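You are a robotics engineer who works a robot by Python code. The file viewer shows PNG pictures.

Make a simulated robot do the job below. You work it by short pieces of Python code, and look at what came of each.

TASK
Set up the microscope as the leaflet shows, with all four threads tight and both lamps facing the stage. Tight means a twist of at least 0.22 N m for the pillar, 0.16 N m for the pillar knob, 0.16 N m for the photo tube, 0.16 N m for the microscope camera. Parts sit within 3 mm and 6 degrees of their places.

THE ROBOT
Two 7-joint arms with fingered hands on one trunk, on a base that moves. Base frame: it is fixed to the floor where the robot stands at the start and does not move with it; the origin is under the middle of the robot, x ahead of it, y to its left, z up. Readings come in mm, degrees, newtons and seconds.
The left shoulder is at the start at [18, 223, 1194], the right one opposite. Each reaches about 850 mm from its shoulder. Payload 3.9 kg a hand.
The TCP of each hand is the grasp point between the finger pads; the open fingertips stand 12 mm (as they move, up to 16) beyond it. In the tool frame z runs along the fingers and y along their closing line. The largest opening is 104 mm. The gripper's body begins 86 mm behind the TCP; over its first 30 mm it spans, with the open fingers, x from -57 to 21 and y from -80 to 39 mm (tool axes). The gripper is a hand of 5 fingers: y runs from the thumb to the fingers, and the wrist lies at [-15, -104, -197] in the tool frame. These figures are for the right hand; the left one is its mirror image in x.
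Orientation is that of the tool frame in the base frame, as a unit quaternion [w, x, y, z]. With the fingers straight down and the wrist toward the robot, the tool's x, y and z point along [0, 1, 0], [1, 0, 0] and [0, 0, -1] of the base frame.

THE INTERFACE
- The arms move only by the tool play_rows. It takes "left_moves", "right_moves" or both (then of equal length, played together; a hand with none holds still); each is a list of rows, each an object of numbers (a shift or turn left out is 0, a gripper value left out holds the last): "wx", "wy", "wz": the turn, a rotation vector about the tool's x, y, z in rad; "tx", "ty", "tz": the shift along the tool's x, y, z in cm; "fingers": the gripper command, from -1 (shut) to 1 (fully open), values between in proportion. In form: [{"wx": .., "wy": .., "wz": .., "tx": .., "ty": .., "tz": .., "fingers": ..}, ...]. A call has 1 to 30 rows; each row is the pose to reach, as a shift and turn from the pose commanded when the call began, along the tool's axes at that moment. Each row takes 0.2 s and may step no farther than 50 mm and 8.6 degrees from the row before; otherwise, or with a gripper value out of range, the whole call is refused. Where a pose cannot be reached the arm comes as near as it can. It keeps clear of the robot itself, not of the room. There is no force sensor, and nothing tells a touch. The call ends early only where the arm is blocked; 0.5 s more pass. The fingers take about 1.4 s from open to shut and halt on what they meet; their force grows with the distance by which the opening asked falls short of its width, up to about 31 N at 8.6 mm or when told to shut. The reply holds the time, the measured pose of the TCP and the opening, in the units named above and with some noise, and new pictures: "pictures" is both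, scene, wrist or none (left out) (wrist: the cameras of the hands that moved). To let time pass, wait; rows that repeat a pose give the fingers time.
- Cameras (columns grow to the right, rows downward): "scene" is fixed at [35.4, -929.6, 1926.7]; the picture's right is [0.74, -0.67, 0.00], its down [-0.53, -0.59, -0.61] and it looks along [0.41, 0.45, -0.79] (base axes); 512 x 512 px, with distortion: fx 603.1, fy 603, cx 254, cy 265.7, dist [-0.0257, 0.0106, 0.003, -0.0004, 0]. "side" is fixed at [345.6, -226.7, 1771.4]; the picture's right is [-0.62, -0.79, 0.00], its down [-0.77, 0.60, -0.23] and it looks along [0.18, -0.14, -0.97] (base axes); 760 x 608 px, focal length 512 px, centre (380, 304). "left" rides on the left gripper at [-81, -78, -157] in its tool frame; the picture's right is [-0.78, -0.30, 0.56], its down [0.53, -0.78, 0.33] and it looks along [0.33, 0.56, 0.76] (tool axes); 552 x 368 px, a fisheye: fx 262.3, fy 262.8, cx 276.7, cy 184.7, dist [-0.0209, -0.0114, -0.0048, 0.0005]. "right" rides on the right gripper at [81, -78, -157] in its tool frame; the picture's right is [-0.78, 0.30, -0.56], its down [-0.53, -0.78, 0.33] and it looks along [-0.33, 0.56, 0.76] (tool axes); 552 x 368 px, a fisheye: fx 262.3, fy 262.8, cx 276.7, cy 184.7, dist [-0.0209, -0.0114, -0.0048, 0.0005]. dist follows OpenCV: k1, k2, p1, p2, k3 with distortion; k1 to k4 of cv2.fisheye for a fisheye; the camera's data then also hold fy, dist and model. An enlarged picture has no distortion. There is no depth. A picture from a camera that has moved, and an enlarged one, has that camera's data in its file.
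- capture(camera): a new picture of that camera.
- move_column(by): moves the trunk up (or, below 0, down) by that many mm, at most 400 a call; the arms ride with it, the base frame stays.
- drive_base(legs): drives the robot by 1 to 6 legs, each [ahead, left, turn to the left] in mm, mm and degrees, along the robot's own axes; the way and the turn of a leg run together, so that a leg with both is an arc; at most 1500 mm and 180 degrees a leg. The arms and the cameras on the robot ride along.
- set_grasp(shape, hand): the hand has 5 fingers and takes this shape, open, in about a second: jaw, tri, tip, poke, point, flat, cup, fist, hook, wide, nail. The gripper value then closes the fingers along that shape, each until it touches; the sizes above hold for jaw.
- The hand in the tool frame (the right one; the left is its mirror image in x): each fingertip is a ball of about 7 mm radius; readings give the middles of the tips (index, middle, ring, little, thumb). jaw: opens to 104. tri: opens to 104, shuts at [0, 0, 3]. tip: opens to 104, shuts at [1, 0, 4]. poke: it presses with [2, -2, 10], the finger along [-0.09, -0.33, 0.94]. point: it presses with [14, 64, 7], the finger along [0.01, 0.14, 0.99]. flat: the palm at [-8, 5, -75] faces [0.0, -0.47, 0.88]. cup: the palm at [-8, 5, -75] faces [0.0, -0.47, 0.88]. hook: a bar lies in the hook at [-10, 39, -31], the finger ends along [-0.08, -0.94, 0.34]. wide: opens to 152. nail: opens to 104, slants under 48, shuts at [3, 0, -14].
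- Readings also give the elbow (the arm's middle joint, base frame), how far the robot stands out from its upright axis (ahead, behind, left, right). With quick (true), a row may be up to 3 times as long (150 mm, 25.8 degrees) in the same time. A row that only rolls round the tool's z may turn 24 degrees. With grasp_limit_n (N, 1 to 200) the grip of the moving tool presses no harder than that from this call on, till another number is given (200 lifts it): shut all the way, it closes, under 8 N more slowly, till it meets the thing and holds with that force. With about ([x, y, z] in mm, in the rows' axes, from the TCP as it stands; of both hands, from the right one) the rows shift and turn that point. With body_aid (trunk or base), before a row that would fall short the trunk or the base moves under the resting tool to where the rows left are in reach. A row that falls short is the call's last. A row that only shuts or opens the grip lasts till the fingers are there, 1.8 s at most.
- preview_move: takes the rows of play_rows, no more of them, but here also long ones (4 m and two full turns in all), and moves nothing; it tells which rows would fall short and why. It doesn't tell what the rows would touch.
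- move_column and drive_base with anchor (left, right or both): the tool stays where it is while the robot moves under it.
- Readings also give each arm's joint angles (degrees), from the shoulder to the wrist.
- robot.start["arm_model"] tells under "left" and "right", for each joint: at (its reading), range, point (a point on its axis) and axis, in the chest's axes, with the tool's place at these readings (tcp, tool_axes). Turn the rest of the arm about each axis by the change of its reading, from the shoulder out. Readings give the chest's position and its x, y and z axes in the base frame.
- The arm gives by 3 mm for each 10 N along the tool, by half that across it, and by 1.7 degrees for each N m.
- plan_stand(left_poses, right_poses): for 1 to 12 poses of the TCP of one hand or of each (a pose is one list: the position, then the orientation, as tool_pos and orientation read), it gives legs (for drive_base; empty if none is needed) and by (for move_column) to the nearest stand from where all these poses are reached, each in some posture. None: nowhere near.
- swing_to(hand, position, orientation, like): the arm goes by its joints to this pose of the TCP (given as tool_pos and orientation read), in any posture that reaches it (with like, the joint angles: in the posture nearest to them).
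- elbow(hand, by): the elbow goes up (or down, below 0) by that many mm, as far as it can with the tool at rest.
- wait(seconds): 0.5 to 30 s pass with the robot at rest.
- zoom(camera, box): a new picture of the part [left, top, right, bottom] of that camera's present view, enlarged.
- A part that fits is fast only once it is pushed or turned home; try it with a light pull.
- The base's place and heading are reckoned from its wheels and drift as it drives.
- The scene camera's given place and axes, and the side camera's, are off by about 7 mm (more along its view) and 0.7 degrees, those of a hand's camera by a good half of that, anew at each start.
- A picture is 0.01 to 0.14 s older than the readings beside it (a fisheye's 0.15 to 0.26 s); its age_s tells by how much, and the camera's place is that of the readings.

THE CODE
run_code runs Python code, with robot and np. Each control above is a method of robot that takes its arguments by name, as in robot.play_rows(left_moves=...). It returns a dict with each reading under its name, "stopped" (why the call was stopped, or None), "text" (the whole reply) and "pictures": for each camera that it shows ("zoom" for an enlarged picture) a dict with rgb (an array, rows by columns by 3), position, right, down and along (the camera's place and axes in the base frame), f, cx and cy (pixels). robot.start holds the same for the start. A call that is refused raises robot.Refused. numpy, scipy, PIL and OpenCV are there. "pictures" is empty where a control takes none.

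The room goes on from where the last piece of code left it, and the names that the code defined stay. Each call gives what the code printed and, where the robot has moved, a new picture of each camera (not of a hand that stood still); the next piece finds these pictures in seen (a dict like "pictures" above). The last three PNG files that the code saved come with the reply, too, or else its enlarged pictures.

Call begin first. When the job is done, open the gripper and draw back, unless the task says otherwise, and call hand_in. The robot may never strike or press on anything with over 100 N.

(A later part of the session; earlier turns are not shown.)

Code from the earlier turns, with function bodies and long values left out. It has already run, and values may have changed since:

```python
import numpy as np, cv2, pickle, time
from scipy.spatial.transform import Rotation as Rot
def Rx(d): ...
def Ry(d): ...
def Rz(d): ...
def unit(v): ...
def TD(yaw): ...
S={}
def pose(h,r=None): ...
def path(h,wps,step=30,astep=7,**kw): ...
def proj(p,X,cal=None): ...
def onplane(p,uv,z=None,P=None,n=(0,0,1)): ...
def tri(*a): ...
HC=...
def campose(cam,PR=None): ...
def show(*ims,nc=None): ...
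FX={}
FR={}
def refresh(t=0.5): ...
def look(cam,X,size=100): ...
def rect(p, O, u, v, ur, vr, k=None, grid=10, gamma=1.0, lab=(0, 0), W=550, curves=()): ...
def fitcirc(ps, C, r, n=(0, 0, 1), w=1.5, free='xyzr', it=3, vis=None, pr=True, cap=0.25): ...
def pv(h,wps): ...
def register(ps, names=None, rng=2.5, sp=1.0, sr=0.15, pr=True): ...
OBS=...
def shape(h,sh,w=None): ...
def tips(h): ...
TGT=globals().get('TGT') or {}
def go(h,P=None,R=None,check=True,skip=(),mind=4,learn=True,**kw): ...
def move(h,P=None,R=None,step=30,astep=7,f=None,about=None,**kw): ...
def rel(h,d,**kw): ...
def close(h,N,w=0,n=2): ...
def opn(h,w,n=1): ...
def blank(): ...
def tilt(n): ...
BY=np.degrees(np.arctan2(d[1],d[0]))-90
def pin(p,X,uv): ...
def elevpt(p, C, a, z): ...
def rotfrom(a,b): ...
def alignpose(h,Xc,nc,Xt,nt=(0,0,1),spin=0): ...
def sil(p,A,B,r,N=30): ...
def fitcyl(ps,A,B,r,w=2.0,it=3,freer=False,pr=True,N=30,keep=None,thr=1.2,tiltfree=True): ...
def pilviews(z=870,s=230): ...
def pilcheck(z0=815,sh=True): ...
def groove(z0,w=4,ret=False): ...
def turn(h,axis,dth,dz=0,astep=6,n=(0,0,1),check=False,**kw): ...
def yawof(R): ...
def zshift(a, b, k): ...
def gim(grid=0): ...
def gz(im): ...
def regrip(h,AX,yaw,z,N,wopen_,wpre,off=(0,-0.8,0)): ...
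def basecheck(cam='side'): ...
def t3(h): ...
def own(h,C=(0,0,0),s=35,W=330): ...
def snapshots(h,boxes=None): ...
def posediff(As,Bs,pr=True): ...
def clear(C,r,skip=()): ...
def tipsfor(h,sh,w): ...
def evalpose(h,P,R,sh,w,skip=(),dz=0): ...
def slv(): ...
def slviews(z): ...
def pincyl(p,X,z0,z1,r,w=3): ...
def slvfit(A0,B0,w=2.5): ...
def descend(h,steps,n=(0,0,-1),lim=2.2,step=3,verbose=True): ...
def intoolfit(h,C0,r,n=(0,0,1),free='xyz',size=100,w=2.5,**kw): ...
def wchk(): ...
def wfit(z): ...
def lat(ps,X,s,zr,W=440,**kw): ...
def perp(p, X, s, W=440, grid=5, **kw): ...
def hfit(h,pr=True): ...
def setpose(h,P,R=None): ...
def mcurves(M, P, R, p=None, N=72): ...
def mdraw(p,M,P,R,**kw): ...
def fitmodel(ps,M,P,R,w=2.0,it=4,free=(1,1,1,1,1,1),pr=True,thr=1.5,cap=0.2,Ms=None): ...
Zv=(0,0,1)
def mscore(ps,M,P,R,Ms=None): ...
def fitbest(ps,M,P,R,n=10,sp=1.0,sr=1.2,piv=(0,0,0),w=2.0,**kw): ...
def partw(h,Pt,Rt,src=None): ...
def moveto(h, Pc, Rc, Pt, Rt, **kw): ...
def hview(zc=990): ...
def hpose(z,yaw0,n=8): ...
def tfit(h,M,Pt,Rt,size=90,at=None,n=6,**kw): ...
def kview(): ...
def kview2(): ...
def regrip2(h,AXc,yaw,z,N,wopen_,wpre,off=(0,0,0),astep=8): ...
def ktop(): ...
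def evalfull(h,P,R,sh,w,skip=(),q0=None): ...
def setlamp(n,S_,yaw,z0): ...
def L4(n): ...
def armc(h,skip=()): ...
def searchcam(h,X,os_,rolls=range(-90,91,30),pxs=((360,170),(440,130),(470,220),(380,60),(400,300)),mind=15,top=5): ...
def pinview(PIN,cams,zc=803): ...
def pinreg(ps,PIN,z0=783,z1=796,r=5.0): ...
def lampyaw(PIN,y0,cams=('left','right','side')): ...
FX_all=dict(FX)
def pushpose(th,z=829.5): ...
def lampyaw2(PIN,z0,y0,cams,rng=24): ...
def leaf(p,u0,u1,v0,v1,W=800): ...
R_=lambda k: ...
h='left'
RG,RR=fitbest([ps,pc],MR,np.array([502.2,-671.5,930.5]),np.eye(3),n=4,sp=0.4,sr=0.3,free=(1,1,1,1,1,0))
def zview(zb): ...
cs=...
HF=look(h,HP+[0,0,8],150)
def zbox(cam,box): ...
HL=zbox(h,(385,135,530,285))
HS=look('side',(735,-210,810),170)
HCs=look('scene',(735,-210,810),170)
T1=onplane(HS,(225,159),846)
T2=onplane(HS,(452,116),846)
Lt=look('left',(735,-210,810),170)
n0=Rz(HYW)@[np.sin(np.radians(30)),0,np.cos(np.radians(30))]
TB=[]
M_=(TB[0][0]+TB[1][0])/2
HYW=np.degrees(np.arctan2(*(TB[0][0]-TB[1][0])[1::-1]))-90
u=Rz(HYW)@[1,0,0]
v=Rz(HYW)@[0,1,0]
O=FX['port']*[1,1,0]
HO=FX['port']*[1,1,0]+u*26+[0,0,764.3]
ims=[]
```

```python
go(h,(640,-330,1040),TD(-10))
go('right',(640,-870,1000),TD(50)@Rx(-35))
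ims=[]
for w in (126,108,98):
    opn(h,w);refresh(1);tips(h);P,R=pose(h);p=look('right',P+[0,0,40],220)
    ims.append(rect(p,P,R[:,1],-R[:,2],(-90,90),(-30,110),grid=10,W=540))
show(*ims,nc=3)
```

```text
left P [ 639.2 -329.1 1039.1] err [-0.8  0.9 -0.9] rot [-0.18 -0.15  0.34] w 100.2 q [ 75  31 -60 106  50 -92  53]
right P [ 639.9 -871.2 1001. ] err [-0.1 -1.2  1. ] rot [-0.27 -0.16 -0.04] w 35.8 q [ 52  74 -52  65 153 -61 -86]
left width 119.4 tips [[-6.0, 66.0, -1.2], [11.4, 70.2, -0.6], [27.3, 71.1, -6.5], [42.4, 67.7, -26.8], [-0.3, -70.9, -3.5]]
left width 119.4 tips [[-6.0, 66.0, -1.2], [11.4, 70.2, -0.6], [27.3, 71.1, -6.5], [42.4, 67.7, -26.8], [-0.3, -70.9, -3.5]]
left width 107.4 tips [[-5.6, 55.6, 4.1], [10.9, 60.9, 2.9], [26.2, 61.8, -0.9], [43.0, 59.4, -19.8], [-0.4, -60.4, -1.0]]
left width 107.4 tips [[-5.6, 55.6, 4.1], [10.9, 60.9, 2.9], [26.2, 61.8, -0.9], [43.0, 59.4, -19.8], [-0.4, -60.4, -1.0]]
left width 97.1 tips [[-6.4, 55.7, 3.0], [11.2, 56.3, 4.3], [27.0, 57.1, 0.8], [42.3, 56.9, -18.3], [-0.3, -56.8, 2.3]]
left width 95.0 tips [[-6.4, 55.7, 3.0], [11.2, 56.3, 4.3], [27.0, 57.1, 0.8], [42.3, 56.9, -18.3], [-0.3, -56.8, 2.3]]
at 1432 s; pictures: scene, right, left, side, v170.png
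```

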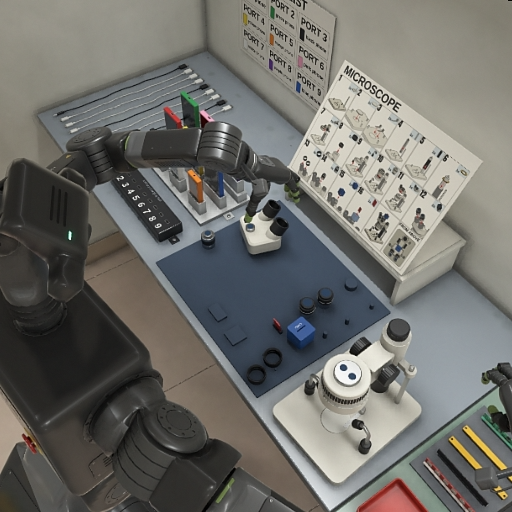

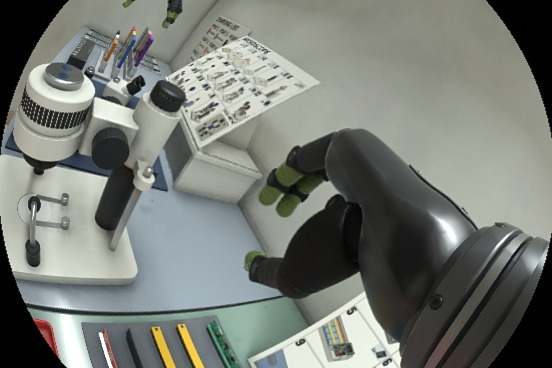

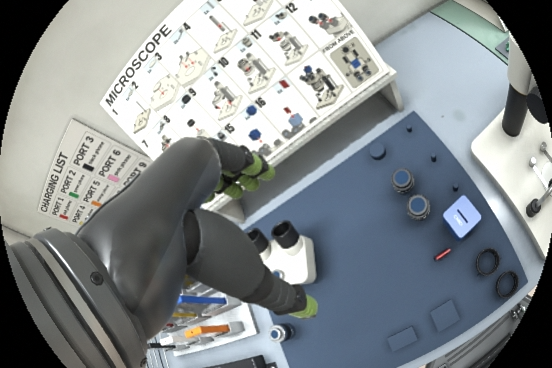

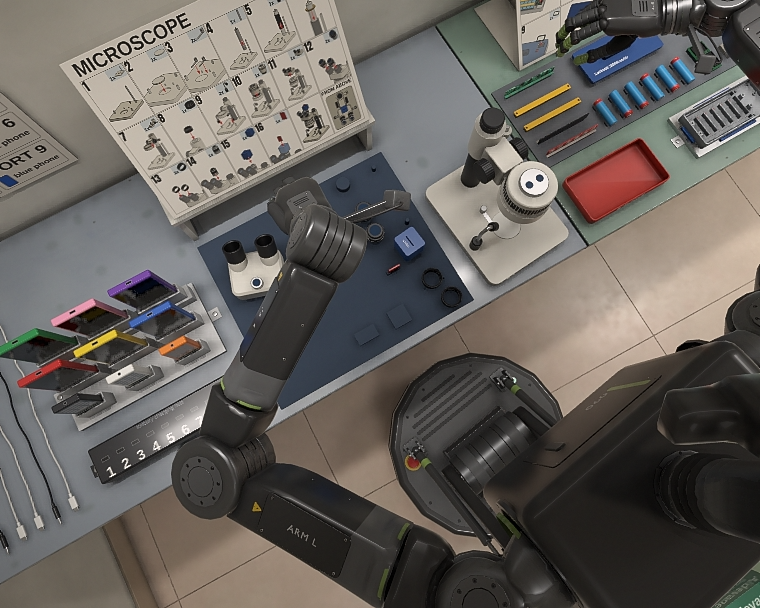

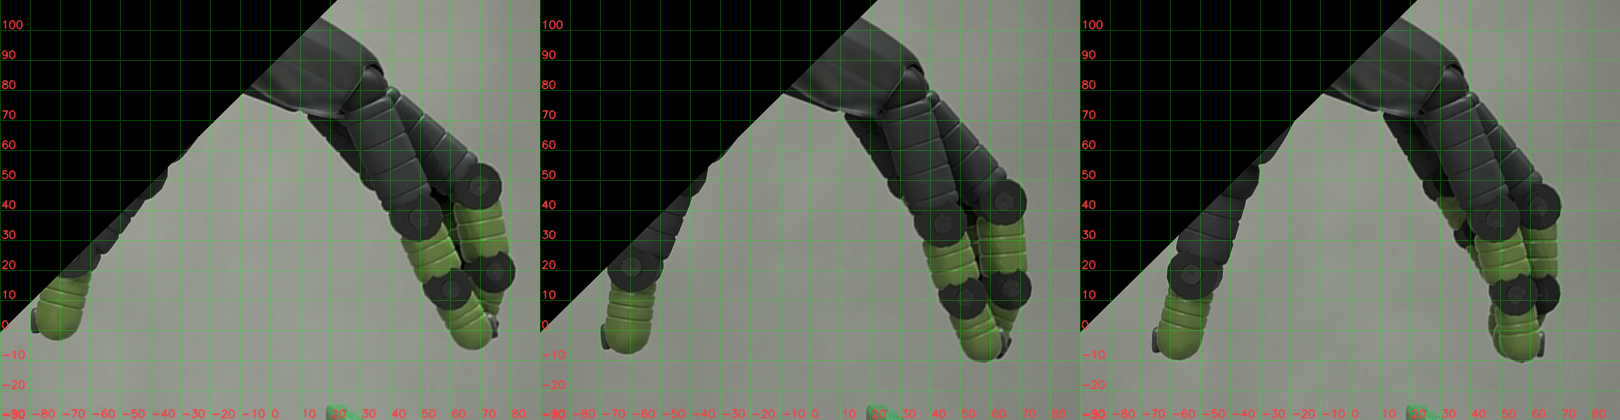

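```python
nt=np.array([0.5,0,0.8660]);TM=[np.array([45.45,s*31,83.2]) for s in (1,-1)]
MHD=[('c',(-26,0,60.3),FR['port'],Zv,'face')]+[('c',m,15.17,nt,'face') for m in TM]+[('s',m-nt*25,m-nt*3,18.8) for m in TM]+[('c',m-nt*28,18.8,nt,'front') for m in TM]
BOXL=[('l',(-42,-36,46),(-42,36,46)),('l',(-26,52,46),(15,52,46)),('l',(-26,-52,46),(15,-52,46))]
PH,RH=fitbest([HS,HCs,Lt],MHD,HO,Rz(HYW),n=3,sp=0.3,sr=0.3)
show(mdraw(HS,MHD+BOXL,PH,RH),mdraw(HCs,MHD+BOXL,PH,RH))
opn(h,128)
go(h,(690,-250,980),TD(30));Rg=TD(HYW+90)
Pg=HO+u*2
go(h,(Pg[0],Pg[1],920),Rg,astep=5)
go(h,(Pg[0],Pg[1],850),Rg,step=12,skip=['head','tubes'])
Pt,Rt,q=tfit(h,MHD,(2,0,850-764.3),Rg.T@RH,at=(10,0,55),size=150,free=(1,1,0,0,0,1))
show(mdraw(q,MHD+BOXL,Pt,Rt))
```

```text
scores [3992, 3992, 3992]
model [ 724.32 -208.26  764.11] tilt [ 0.01 -0.07] yaw -26.13 med 0.08 N 1141 in 963
left width 129.4 tips [[-7.0, 69.9, -4.9], [11.4, 71.1, -3.7], [28.3, 70.8, -6.2], [43.0, 67.8, -27.9], [0.0, -70.4, -4.6]]
left P [ 689.7 -249.9  980.2] err [-0.3  0.1  0.2] rot [-0.04  0.16 -0.  ] w 129.3 q [  71   29  -64   94   35 -102   78]
left P [ 726.  -209.5  918.3] err [-0.18 -0.33 -1.7 ] rot [ 0.16  0.2  -0.14] w 129.3 q [  69   20  -64   70   27 -108   99]
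left P [ 727.8 -209.9  850.9] err [ 1.62 -0.73  0.9 ] rot [ 0.17 -0.27 -0.14] w 129.3 q [  65   18  -67   65   25 -100  102]
scores [1224, 1224, 1224, 1224, 1224, 1223]
model [ 3.48 -0.24 85.7 ] tilt [0.03 0.06] yaw 179.97 med 0.13 N 365 in 272
at 1439 s; pictures: scene, left, side, v171.png, v172.png
```

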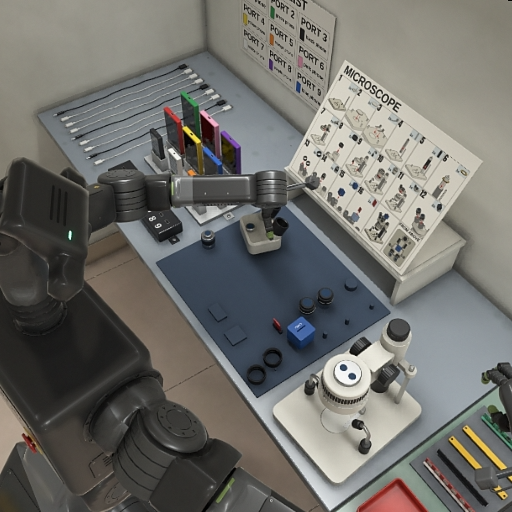

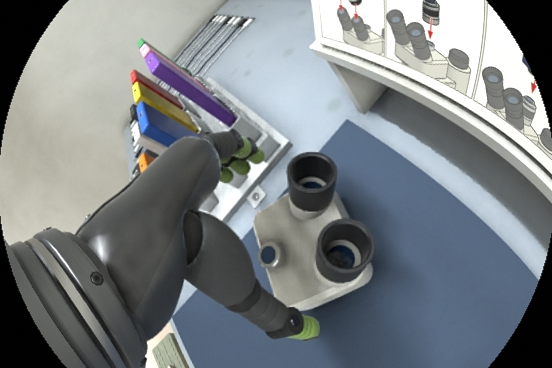

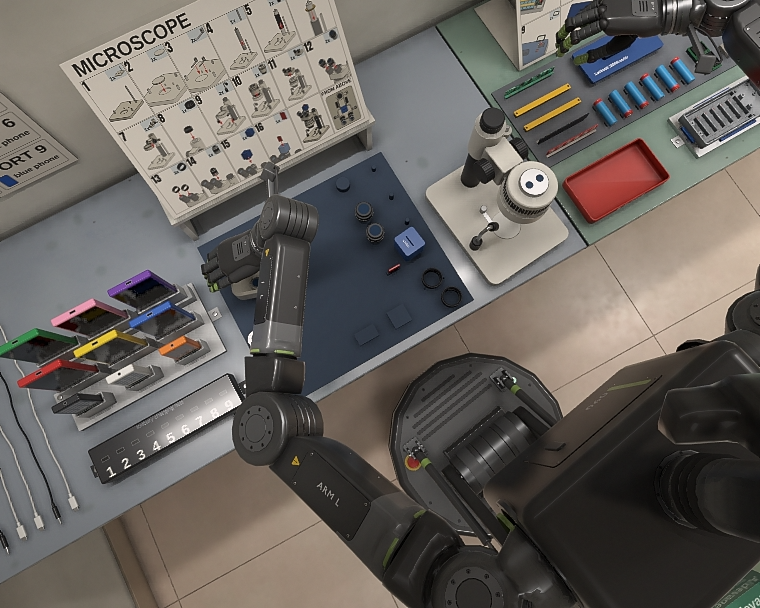

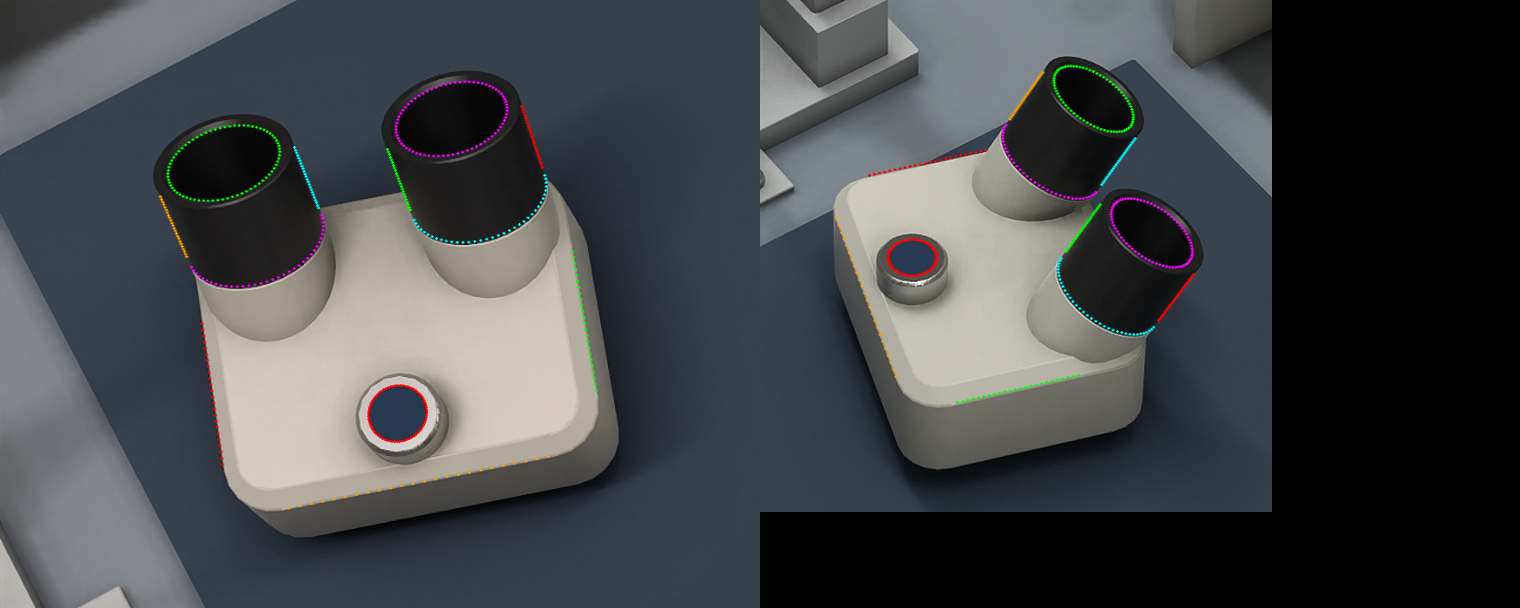

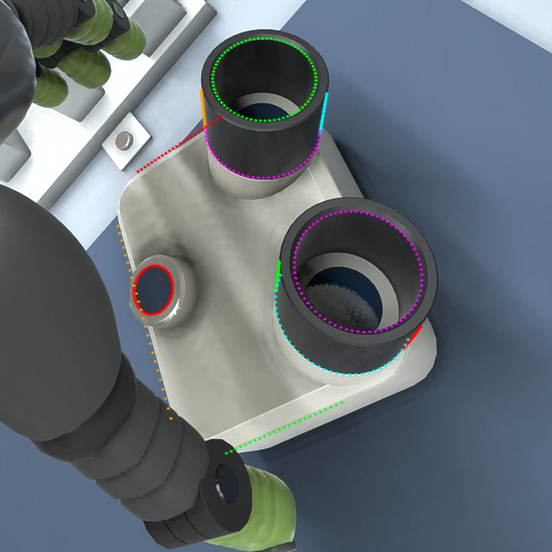

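```python
Pt,Rt=fitbest([q],MHD,Pt,Rt,n=5,sp=1,sr=0.5,free=(1,1,1,0,0,1))
rel(h,TGT[h][1]@np.array([Pt[0]-2,Pt[1],0]),verbose=False)
descend(h,[15,14,10,8],step=5,lim=2.8)
Pt,Rt,q=tfit(h,MHD,(2,0,Pt[2]-47),Rt,at=(10,0,55),size=150,free=(1,1,1,0,0,1))
show(mdraw(q,MHD+BOXL,Pt,Rt),look('scene',(724,-208,810),170))
```

```text
scores [1233, 1232, 1232, 1232, 1232]
model [ 3.88  0.13 86.99] tilt [0.03 0.06] yaw -179.99 med 0.07 N 369 in 340
z 833.6 lag -1.4 side [1.  0.7 0. ] rot [ 0.2 -0.2 -0.3] w 129.3
z 821.9 lag 0.9 side [0.6 0.5 0. ] rot [ 0.1 -0.2 -0.3] w 129.3
z 811.5 lag 0.5 side [1.3 1.3 0. ] rot [ 0.1 -0.1 -0.3] w 129.3
z 804.1 lag 1.1 side [0.2 1.6 0. ] rot [ 0.2 -0.2 -0.1] w 129.3
scores [1091, 1091, 1091, 1091, 1091, 870]
model [ 1.06 -1.41 39.64] tilt [0.03 0.06] yaw 179.88 med 0.07 N 319 in 285
at 1443 s; pictures: scene, left, side, v173.png
```

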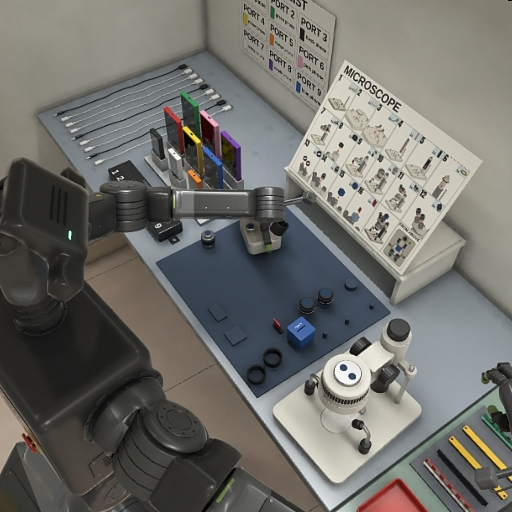

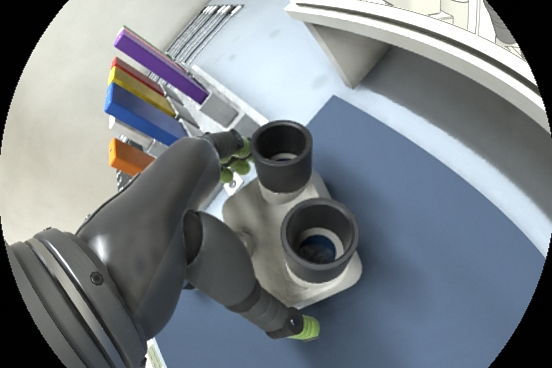

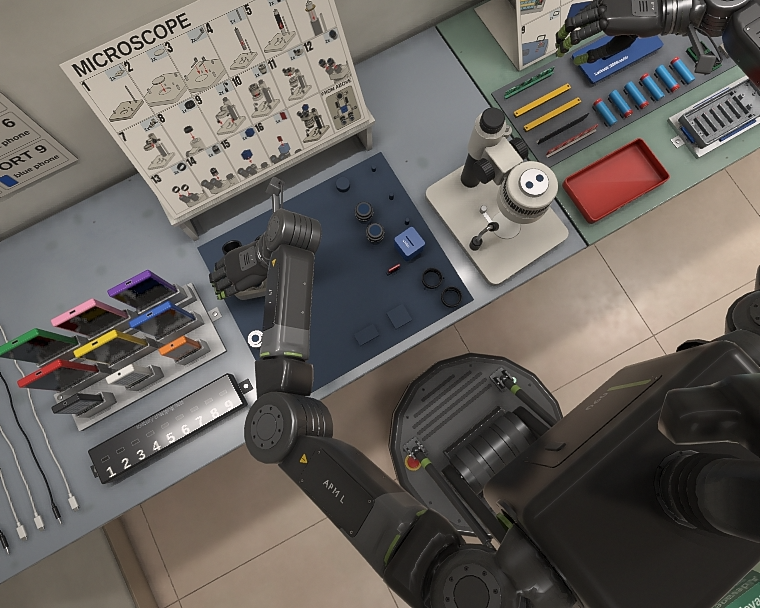

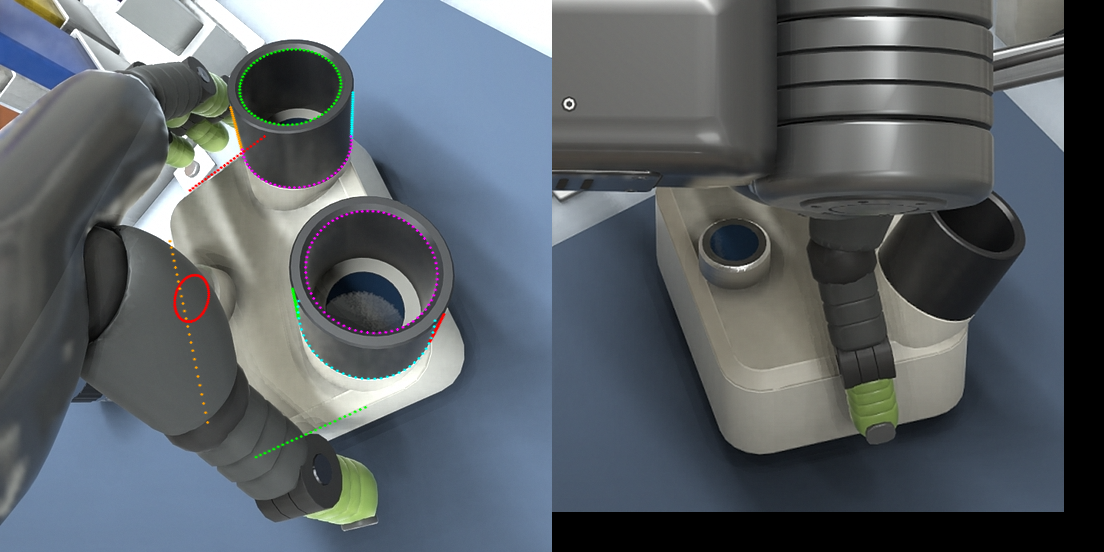

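```python
rel(h,TGT[h][1]@np.array([-1,-1.4,2]),verbose=False)
opn(h,116);refresh(0.5)
close(h,30)
Pt,Rt,q=tfit(h,MHD,(2,0,37.6),Rt,at=(10,0,55),size=150,piv=(0,0,50),sp=0.8,sr=1);im0=mdraw(q,MHD,Pt,Rt)
descend(h,[4,5],n=(0,0,1),step=3,lim=5)
Pt,Rt,q=tfit(h,MHD,Pt,Rt,at=(10,0,55),size=150,piv=(0,0,50),sp=0.8,sr=1.5)
refresh(3);tips(h)
Pt,Rt,q=tfit(h,MHD,Pt,Rt,at=(10,0,55),size=150,piv=(0,0,50),sp=0.3,sr=0.5,n=3)
show(im0,mdraw(q,MHD,Pt,Rt),look('scene',(724,-208,810),170),nc=3)
```

```text
left width 116.3 tips [[-6.4, 63.3, -0.2], [10.7, 64.9, 0.9], [28.5, 65.8, -3.4], [43.1, 61.7, -22.8], [0.5, -65.5, -1.0]]
left width 102.0 tips [[-6.5, 59.9, 1.0], [11.4, 56.1, 3.9], [27.6, 56.0, 0.2], [42.1, 47.2, -14.1], [0.5, -59.7, 0.9]]
scores [1081, 1080, 1080, 890, 889, 698]
model [ 2.39 -0.99 38.5 ] tilt [ 0.87 -0.39] yaw 179.60 med 0.06 N 316 in 300
z 805.2 lag -0.2 side [0.2 2.  0. ] rot [ 0.  -0.4  0.3] w 101.7
z 809.4 lag 0.6 side [0.9 0.  0. ] rot [ 0.1 -0.1  0.2] w 100.9
scores [719, 695, 669, 660, 640, 603]
model [ 1.68 -1.82 37.63] tilt [1.58 0.04] yaw -179.78 med 0.15 N 229 in 158
left width 101.0 tips [[-6.0, 59.4, 3.2], [11.5, 55.0, 4.6], [27.8, 56.3, -0.3], [41.6, 49.2, -15.1], [1.4, -59.9, 0.3]]
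scores [858, 804, 801]
model [ 6.07 -5.46 34.58] tilt [ 5.38 -2.62] yaw -178.50 med 0.07 N 254 in 211
at 1453 s; pictures: scene, left, side, v174.png
```

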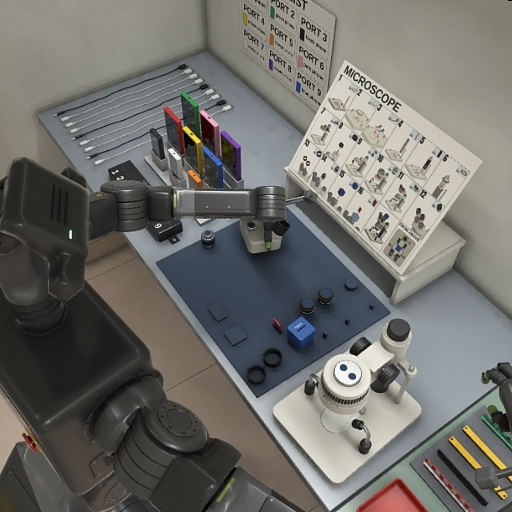

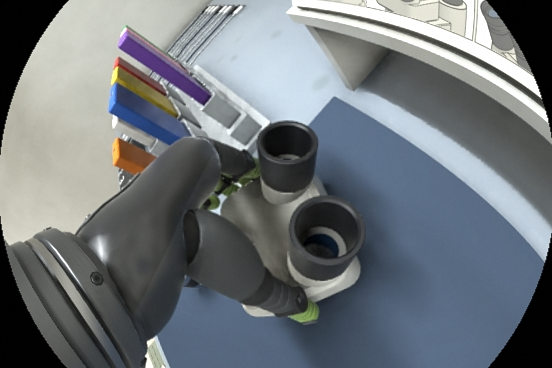

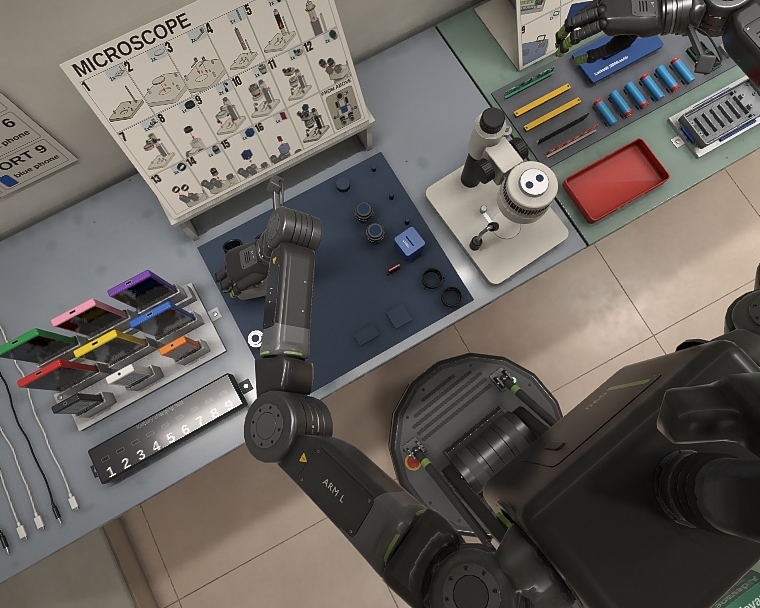

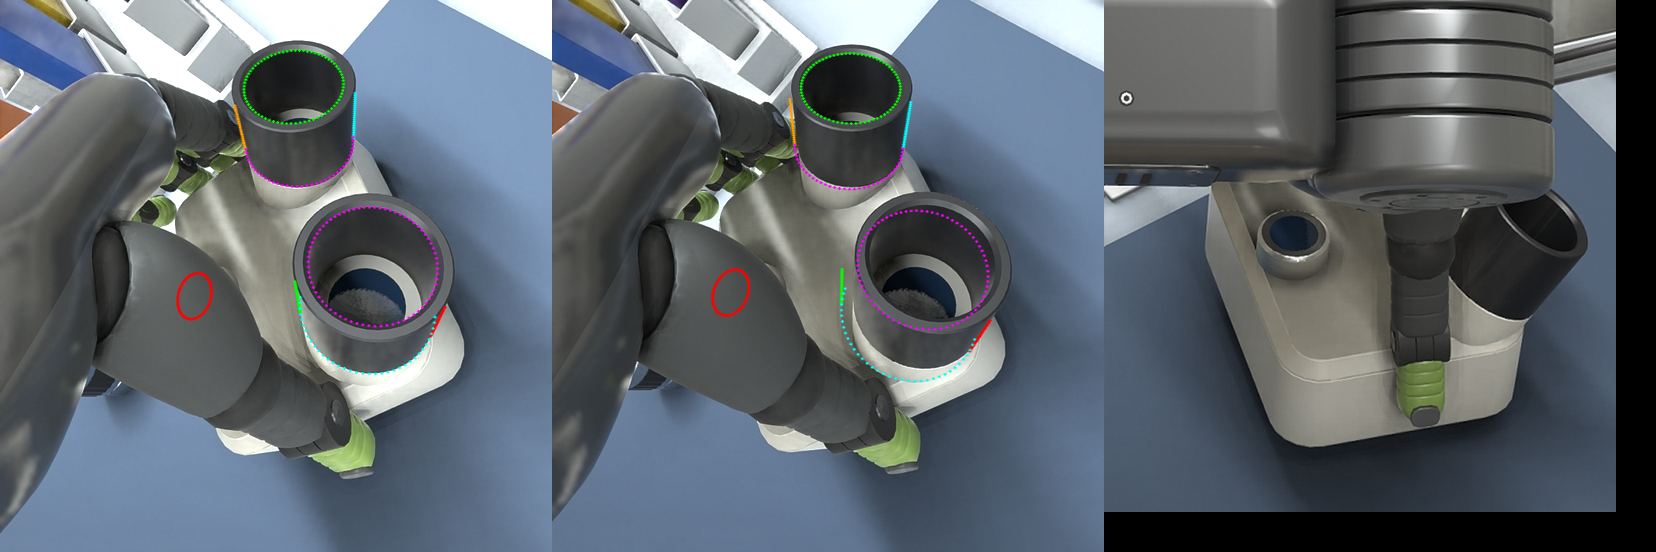

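```python
MHD2=MHD+[('c',m-nt*0.8,18.8,nt,'top') for m in TM]
Pt0,Rt0=np.array([2.39,-0.99,38.5]),Rg.T@RH
Pt,Rt=fitbest([q],MHD2[1:],Pt0,Rt0@Ry(3),piv=(0,0,38),sp=1.0,sr=2.5,n=24,w=3)
print(np.degrees(Rot.from_matrix(Rt0.T@Rt).as_rotvec()),'grip point',Pt+Rt@[2,0,38])
pc=look('scene',(724,-208,810),170)
Pw,Rw=partw(h,Pt,Rt,pose(h))
show(mdraw(q,MHD2+BOXL,Pt,Rt),mdraw(pc,MHD2+BOXL,Pw,Rw))
```

```text
scores [1355, 1351, 1291, 1286, 1283, 1282]
model [ 4.64 -2.41 39.41] tilt [ 4.65 -1.14] yaw 179.28 med 0.09 N 406 in 346
[-1.16  4.62  0.79] grip point [-0.43 -1.63  1.7 ]
at 1453 s; pictures: v175.png
```

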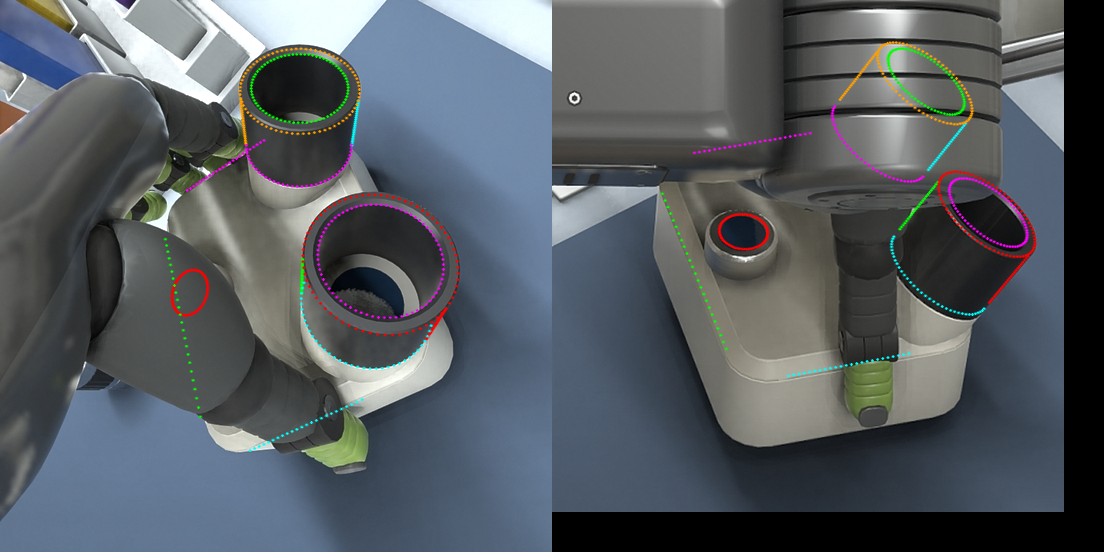

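```python
def hd(n=4,sp=0.4,sr=0.8):
    global Pt,Rt,q
    Pt,Rt,q=tfit(h,MHD2[1:],Pt,Rt,at=(10,0,55),size=150,piv=(0,0,50),sp=sp,sr=sr,n=n)
    print('  rel',np.degrees(Rot.from_matrix(Rt0.T@Rt).as_rotvec()),'grip point',Pt+Rt@[2,0,38])
refresh(4);hd()
rel(h,(0,0,10),step=5);rel(h,(-15,-10,0),step=8);refresh(2);hd();tips(h)
show(mdraw(q,MHD2,Pt,Rt))
```

```text
scores [1349, 1349, 1348, 1348]
model [ 5.15 -2.14 39.37] tilt [ 4.69 -1.04] yaw 179.53 med 0.10 N 414 in 345
  rel [-1.07  4.66  0.54] grip point [ 0.05 -1.44  1.67]
left P [ 725.6 -210.1  819.4] err [ 0.77 -0.18 -0.6 ] rot [ 0.09 -0.14  0.22] w 101.8 q [ 62  17 -67  63  23 -97 103]
left P [ 710.4 -219.2  820.7] err [0.57 0.72 0.7 ] rot [ 0.09 -0.14  0.22] w 101.8 q [  60   18  -67   67   22 -100  105]
scores [1379, 1379, 1378, 1374]
model [ 4.76 -1.85 39.46] tilt [ 4.25 -1.14] yaw 179.63 med 0.10 N 424 in 356
  rel [-1.18  4.22  0.43] grip point [-0.06 -1.08  1.72]
left width 101.9 tips [[-5.8, 58.6, 2.2], [10.9, 55.6, 3.4], [27.7, 55.9, 0.7], [41.6, 49.2, -15.1], [0.8, -59.5, 1.2]]
at 1461 s; pictures: scene, left, side, v176.png
```

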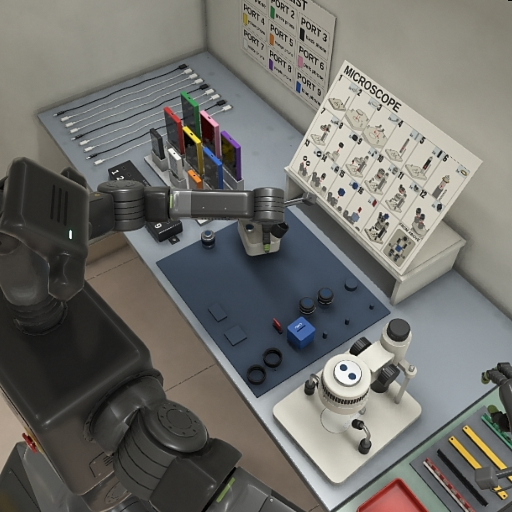

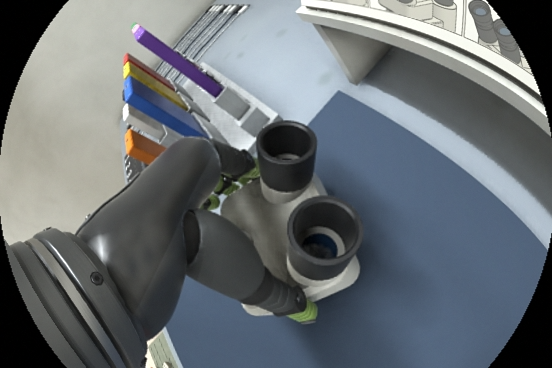

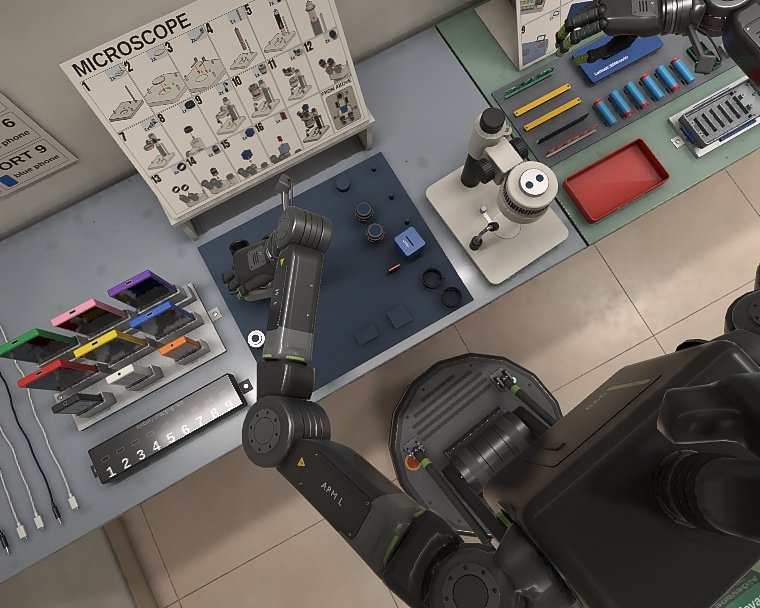

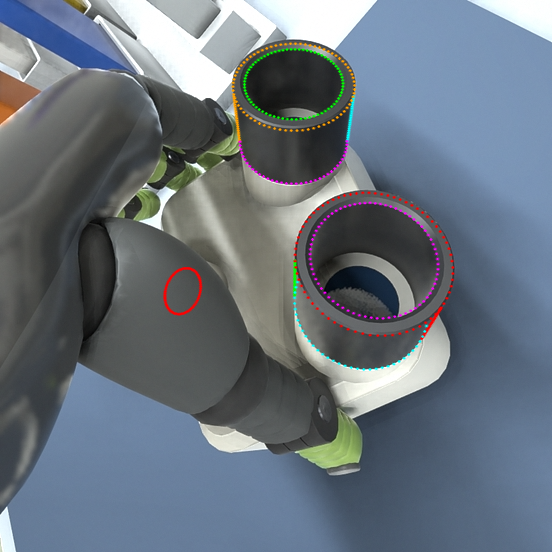

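```python
OBS.pop('head');OBS.pop('tubes');FX_all['port']=FX.pop('port')
move(h,(640,-280,835),TD(30),step=8,astep=3)
print(pv(h,[(np.array([620,-290,835.]),TD(-30)),(np.array([600,-300,835.]),TD(-90))]))
move(h,(620,-290,835),TD(-30),step=8,astep=4)
move(h,(600,-300,835),TD(-88),step=8,astep=4)
hd();tips(h)
ps=look('side',(600,-300,830),200);pc=look('scene',(600,-300,830),200)
Pw,Rw=partw(h,Pt,Rt,pose(h))
Pw2,Rw2=fitbest([ps,pc],MHD2+BOXL[:1],Pw,Rw,piv=(0,0,60),n=4);print(Pw,tilt(Rw[:,2]))
show(mdraw(ps,MHD2,Pw2,Rw2),mdraw(pc,MHD2,Pw2,Rw2))
```

```text
left P [ 640.7 -279.9  834.4] err [ 0.7  0.1 -0.6] rot [ 0.06  0.1  -0.16] w 101.6 q [ 58  28 -73  97  24 -94  91]
None
left P [ 619.8 -289.8  834.3] err [-0.2  0.2 -0.7] rot [ 0.11 -0.2   0.51] w 101.6 q [ 62  44 -80 103  46 -52  36]
left P [ 601.5 -299.3  835.8] err [1.5 0.7 0.8] rot [ 0.12 -0.11 -0.05] w 102.8 q [ 68  40 -81  84 102 -57 -55]
scores [1292, 1291, 1291, 1289]
model [ 6.23 -0.58 40.73] tilt [ 6.18 -0.64] yaw 179.72 med 0.08 N 403 in 344
  rel [-0.68  6.14  0.34] grip point [ 0.16 -0.15  3.16]
left width 102.8 tips [[-6.1, 59.0, 3.0], [10.8, 57.7, 4.2], [28.6, 58.0, 0.4], [41.6, 49.2, -15.1], [0.3, -58.9, 2.5]]
scores [2907, 2897, 2897, 2895]
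model [ 608.42 -299.54  794.75] tilt [-6.92 -0.81] yaw -178.01 med 0.16 N 951 in 655
[ 607.69 -298.43  795.09] [-6.26 -0.97]
at 1471 s; pictures: scene, left, side, v177.png
```

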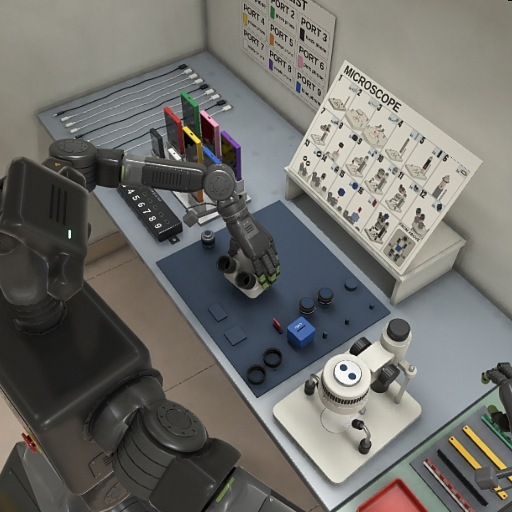

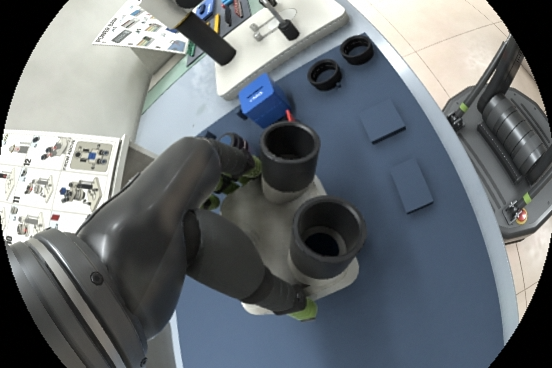

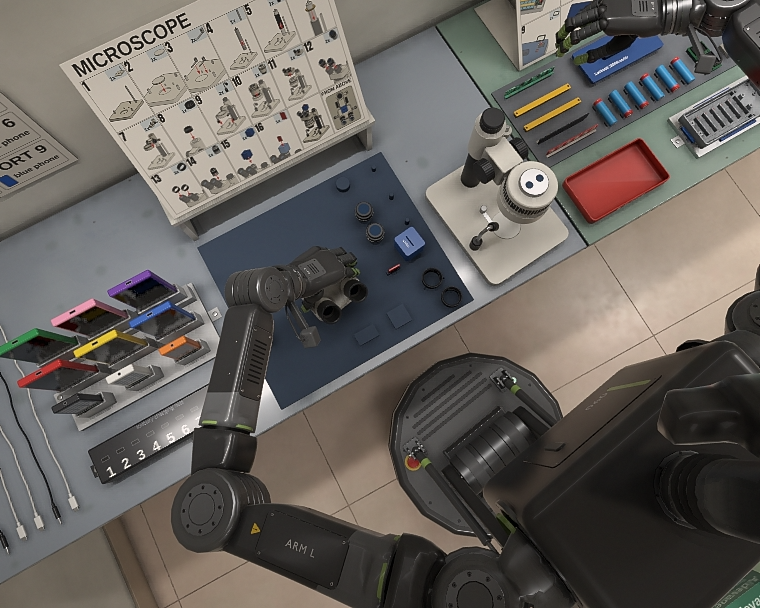

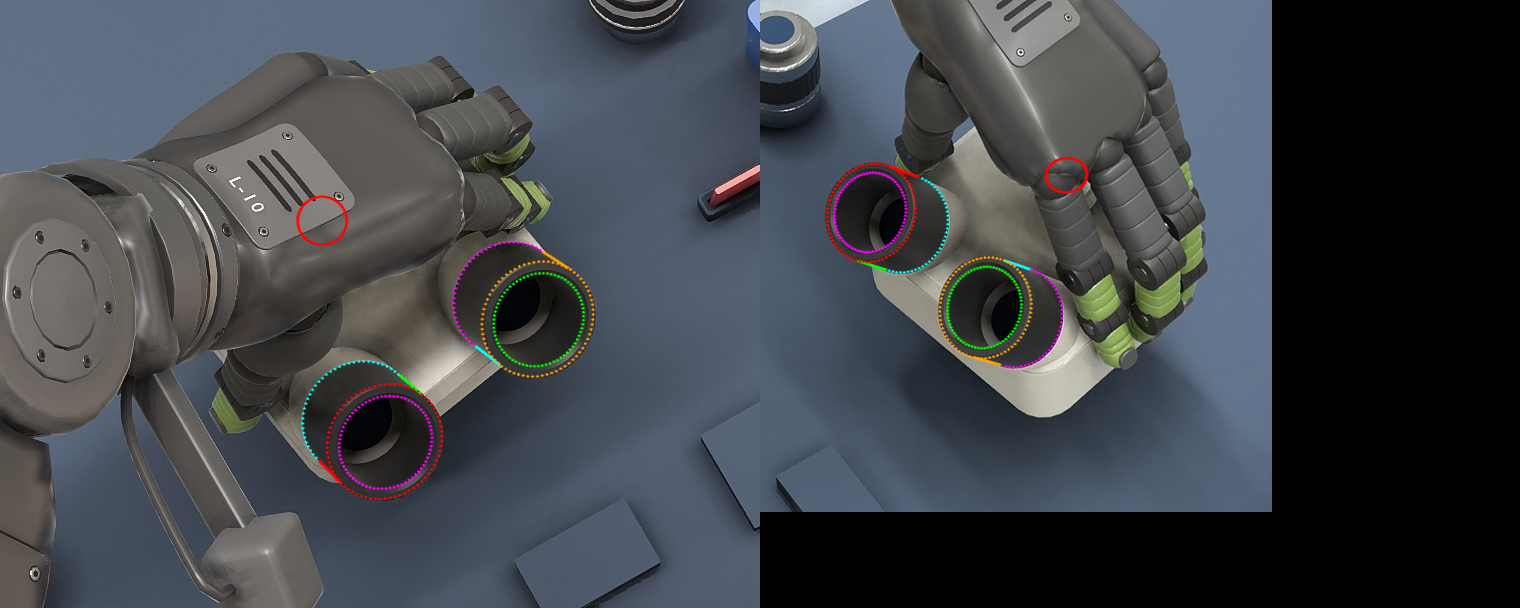

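```python
Pc,Rc=partw(h,Pt,Rt)
moveto(h,Pc,Rc,(605,-300,778),Rz(BY+180),step=4,astep=1.5)
hd()
P0_,R0_=TGT[h]
for i in range(2):
    path(h,[(P0_+[0,0,30],R0_),(P0_+[0,-25,30],R0_),(P0_+[0,0,0],R0_)],step=16,verbose=False)
    refresh(2);hd()
tips(h)
```

```text
left P [ 601.9 -299.4  818.9] err [-1.28  0.58 -0.26] rot [ 0.06 -0.01  0.12] w 102.8 q [ 67  34 -80  72 109 -66 -66]
scores [1333, 1332, 1332, 1332]
model [ 6.39 -0.69 40.7 ] tilt [ 6.4  -0.65] yaw 179.66 med 0.09 N 403 in 347
  rel [-0.68  6.37  0.4 ] grip point [ 0.16 -0.26  3.16]
scores [1336, 1336, 1336, 1335]
model [ 6.39 -0.54 40.8 ] tilt [ 6.37 -0.67] yaw 179.62 med 0.10 N 406 in 350
  rel [-0.71  6.34  0.44] grip point [ 0.19 -0.08  3.26]
scores [1321, 1321, 1321, 1321]
model [ 6.56 -0.72 40.97] tilt [ 6.63 -0.62] yaw 179.70 med 0.10 N 404 in 348
  rel [-0.66  6.6   0.36] grip point [ 0.19 -0.3   3.46]
left width 102.2 tips [[-5.9, 59.7, 3.0], [10.8, 57.7, 4.2], [27.9, 57.7, 1.4], [41.6, 49.2, -15.1], [0.1, -59.1, 2.0]]
at 1480 s; pictures: scene, left, side, 2060_zoom.png, 2063_zoom.png, 2066_zoom.png
```

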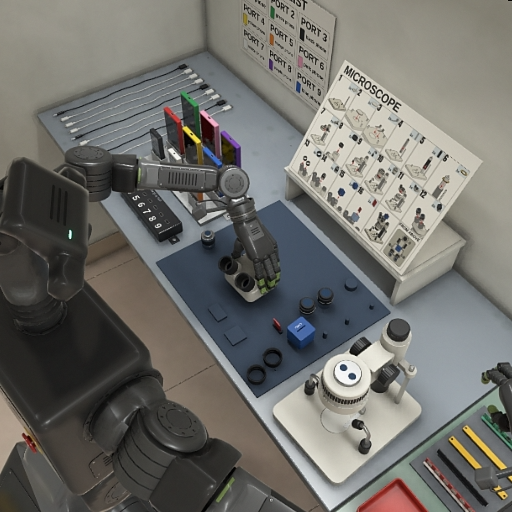

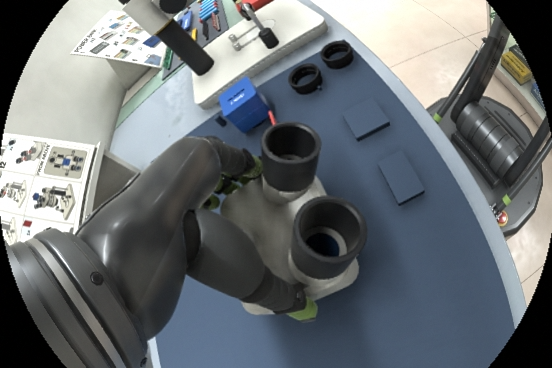

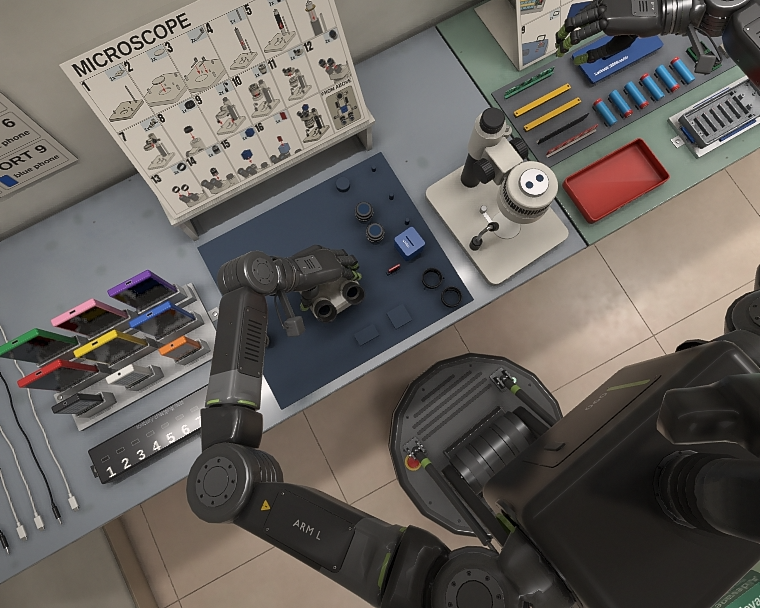

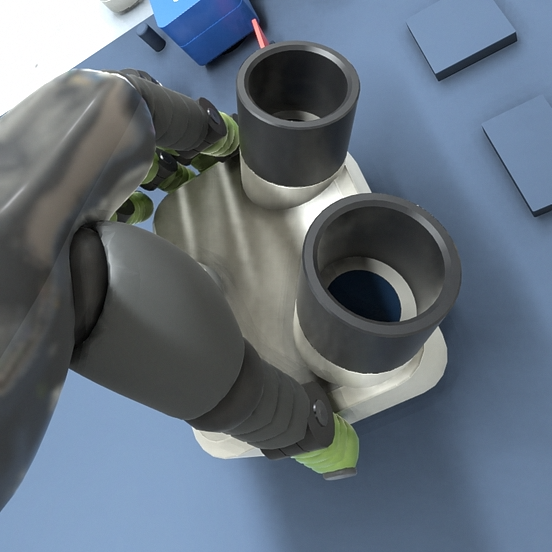

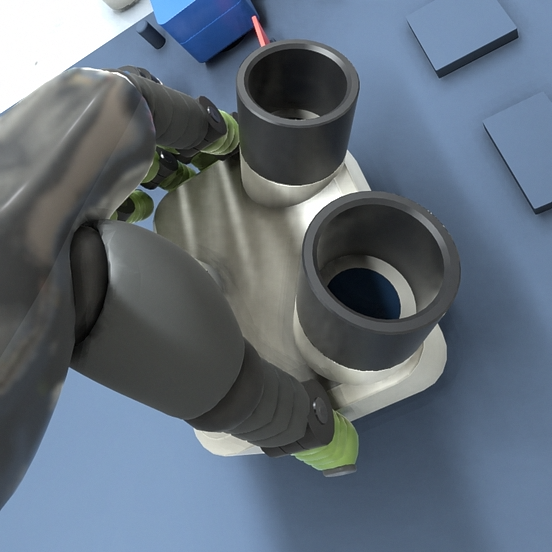

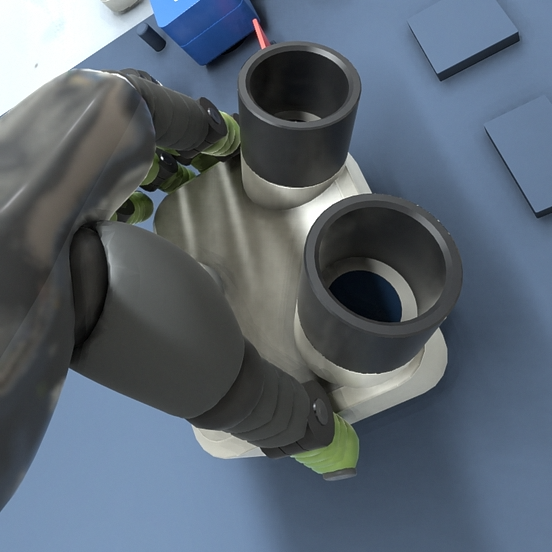

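```python
BOSS=np.array([501.6,-671.0,980.3])
Pc,Rc=partw(h,Pt,Rt);Q=Rz(BY+180)@Rc.T;R1=Q@TGT[h][1]
for z in (1000,970):
    P1=np.r_[BOSS[:2],z]+Q@(TGT[h][0]-Pc);print(P1,evalfull(h,P1,R1,'jaw',104,[]),pv(h,[(P1,R1)]))
print(campose('right')[0])
cs=searchcam('right',BOSS,[[500,-900,1000],[540,-920,1010],[460,-900,1000],[580,-900,1010],[500,-950,1020],[420,-880,1000]],rolls=range(-20,91,15),pxs=((400,170),(430,130),(430,220),(400,100)),mind=30,top=6)
```

```text
[ 499.8  -671.13 1041.46] ([(59.1, 'boss'), (61.2, 'zoom')], 12, [102, -11, -96, 65, 123, -54, -23], (208.8, 'pknob')) None
[ 499.8  -671.13 1011.46] ([(32.5, 'zoom'), (36.3, 'boss')], 12, [90, -11, -85, 66, 104, -60, -19], (182.6, 'pknob')) None
[ 486.46 -936.95 1084.03]
{'pknob': 12, 'fknobR': 56, 'bore': 16, 'eyelet': 18, 'LRn': 15, 'LRa': 6, 'rod': 6, 'ik': 2, 'hring': 3}
0 cam [420, -880, 1000] TCP [ 588. -785. 1010.] z [ 0.59  0.65 -0.48] [ 71.  82. -99.  83.  27.  64.  40.] clear 63.1 (430, 130) -20
1 cam [460, -900, 1000] TCP [ 606. -774. 1010.] z [ 0.46  0.75 -0.47] [  86.   70. -117.   69.   27.   78.   44.] clear 54.8 (430, 130) -20
2 cam [500, -950, 1020] TCP [ 562. -817.  895.] z [-0.29  0.7  -0.65] [ 50.  55. -53.  38. 146. -96. -66.] clear 53.9 (400, 100) 40
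3 cam [540, -920, 1010] TCP [ 543. -785.  872.] z [-0.52  0.75 -0.42] [ 48.  52. -56.  39. 143. -95. -41.] clear 31.5 (430, 130) 70
4 cam [500, -900, 1000] TCP [ 579. -733. 1056.] z [ 0.14  0.96 -0.25] [  39.   43.  -12.   56.  154. -105.  -98.] clear 47.7 (430, 220) -20
5 cam [580, -900, 1010] TCP [ 529. -778.  870.] z [-0.71  0.63 -0.31] [  59.   46.  -77.   29.  146. -105.  -36.] clear 30.2 (430, 130) 85
at 1480 s; pictures: scene, side
```

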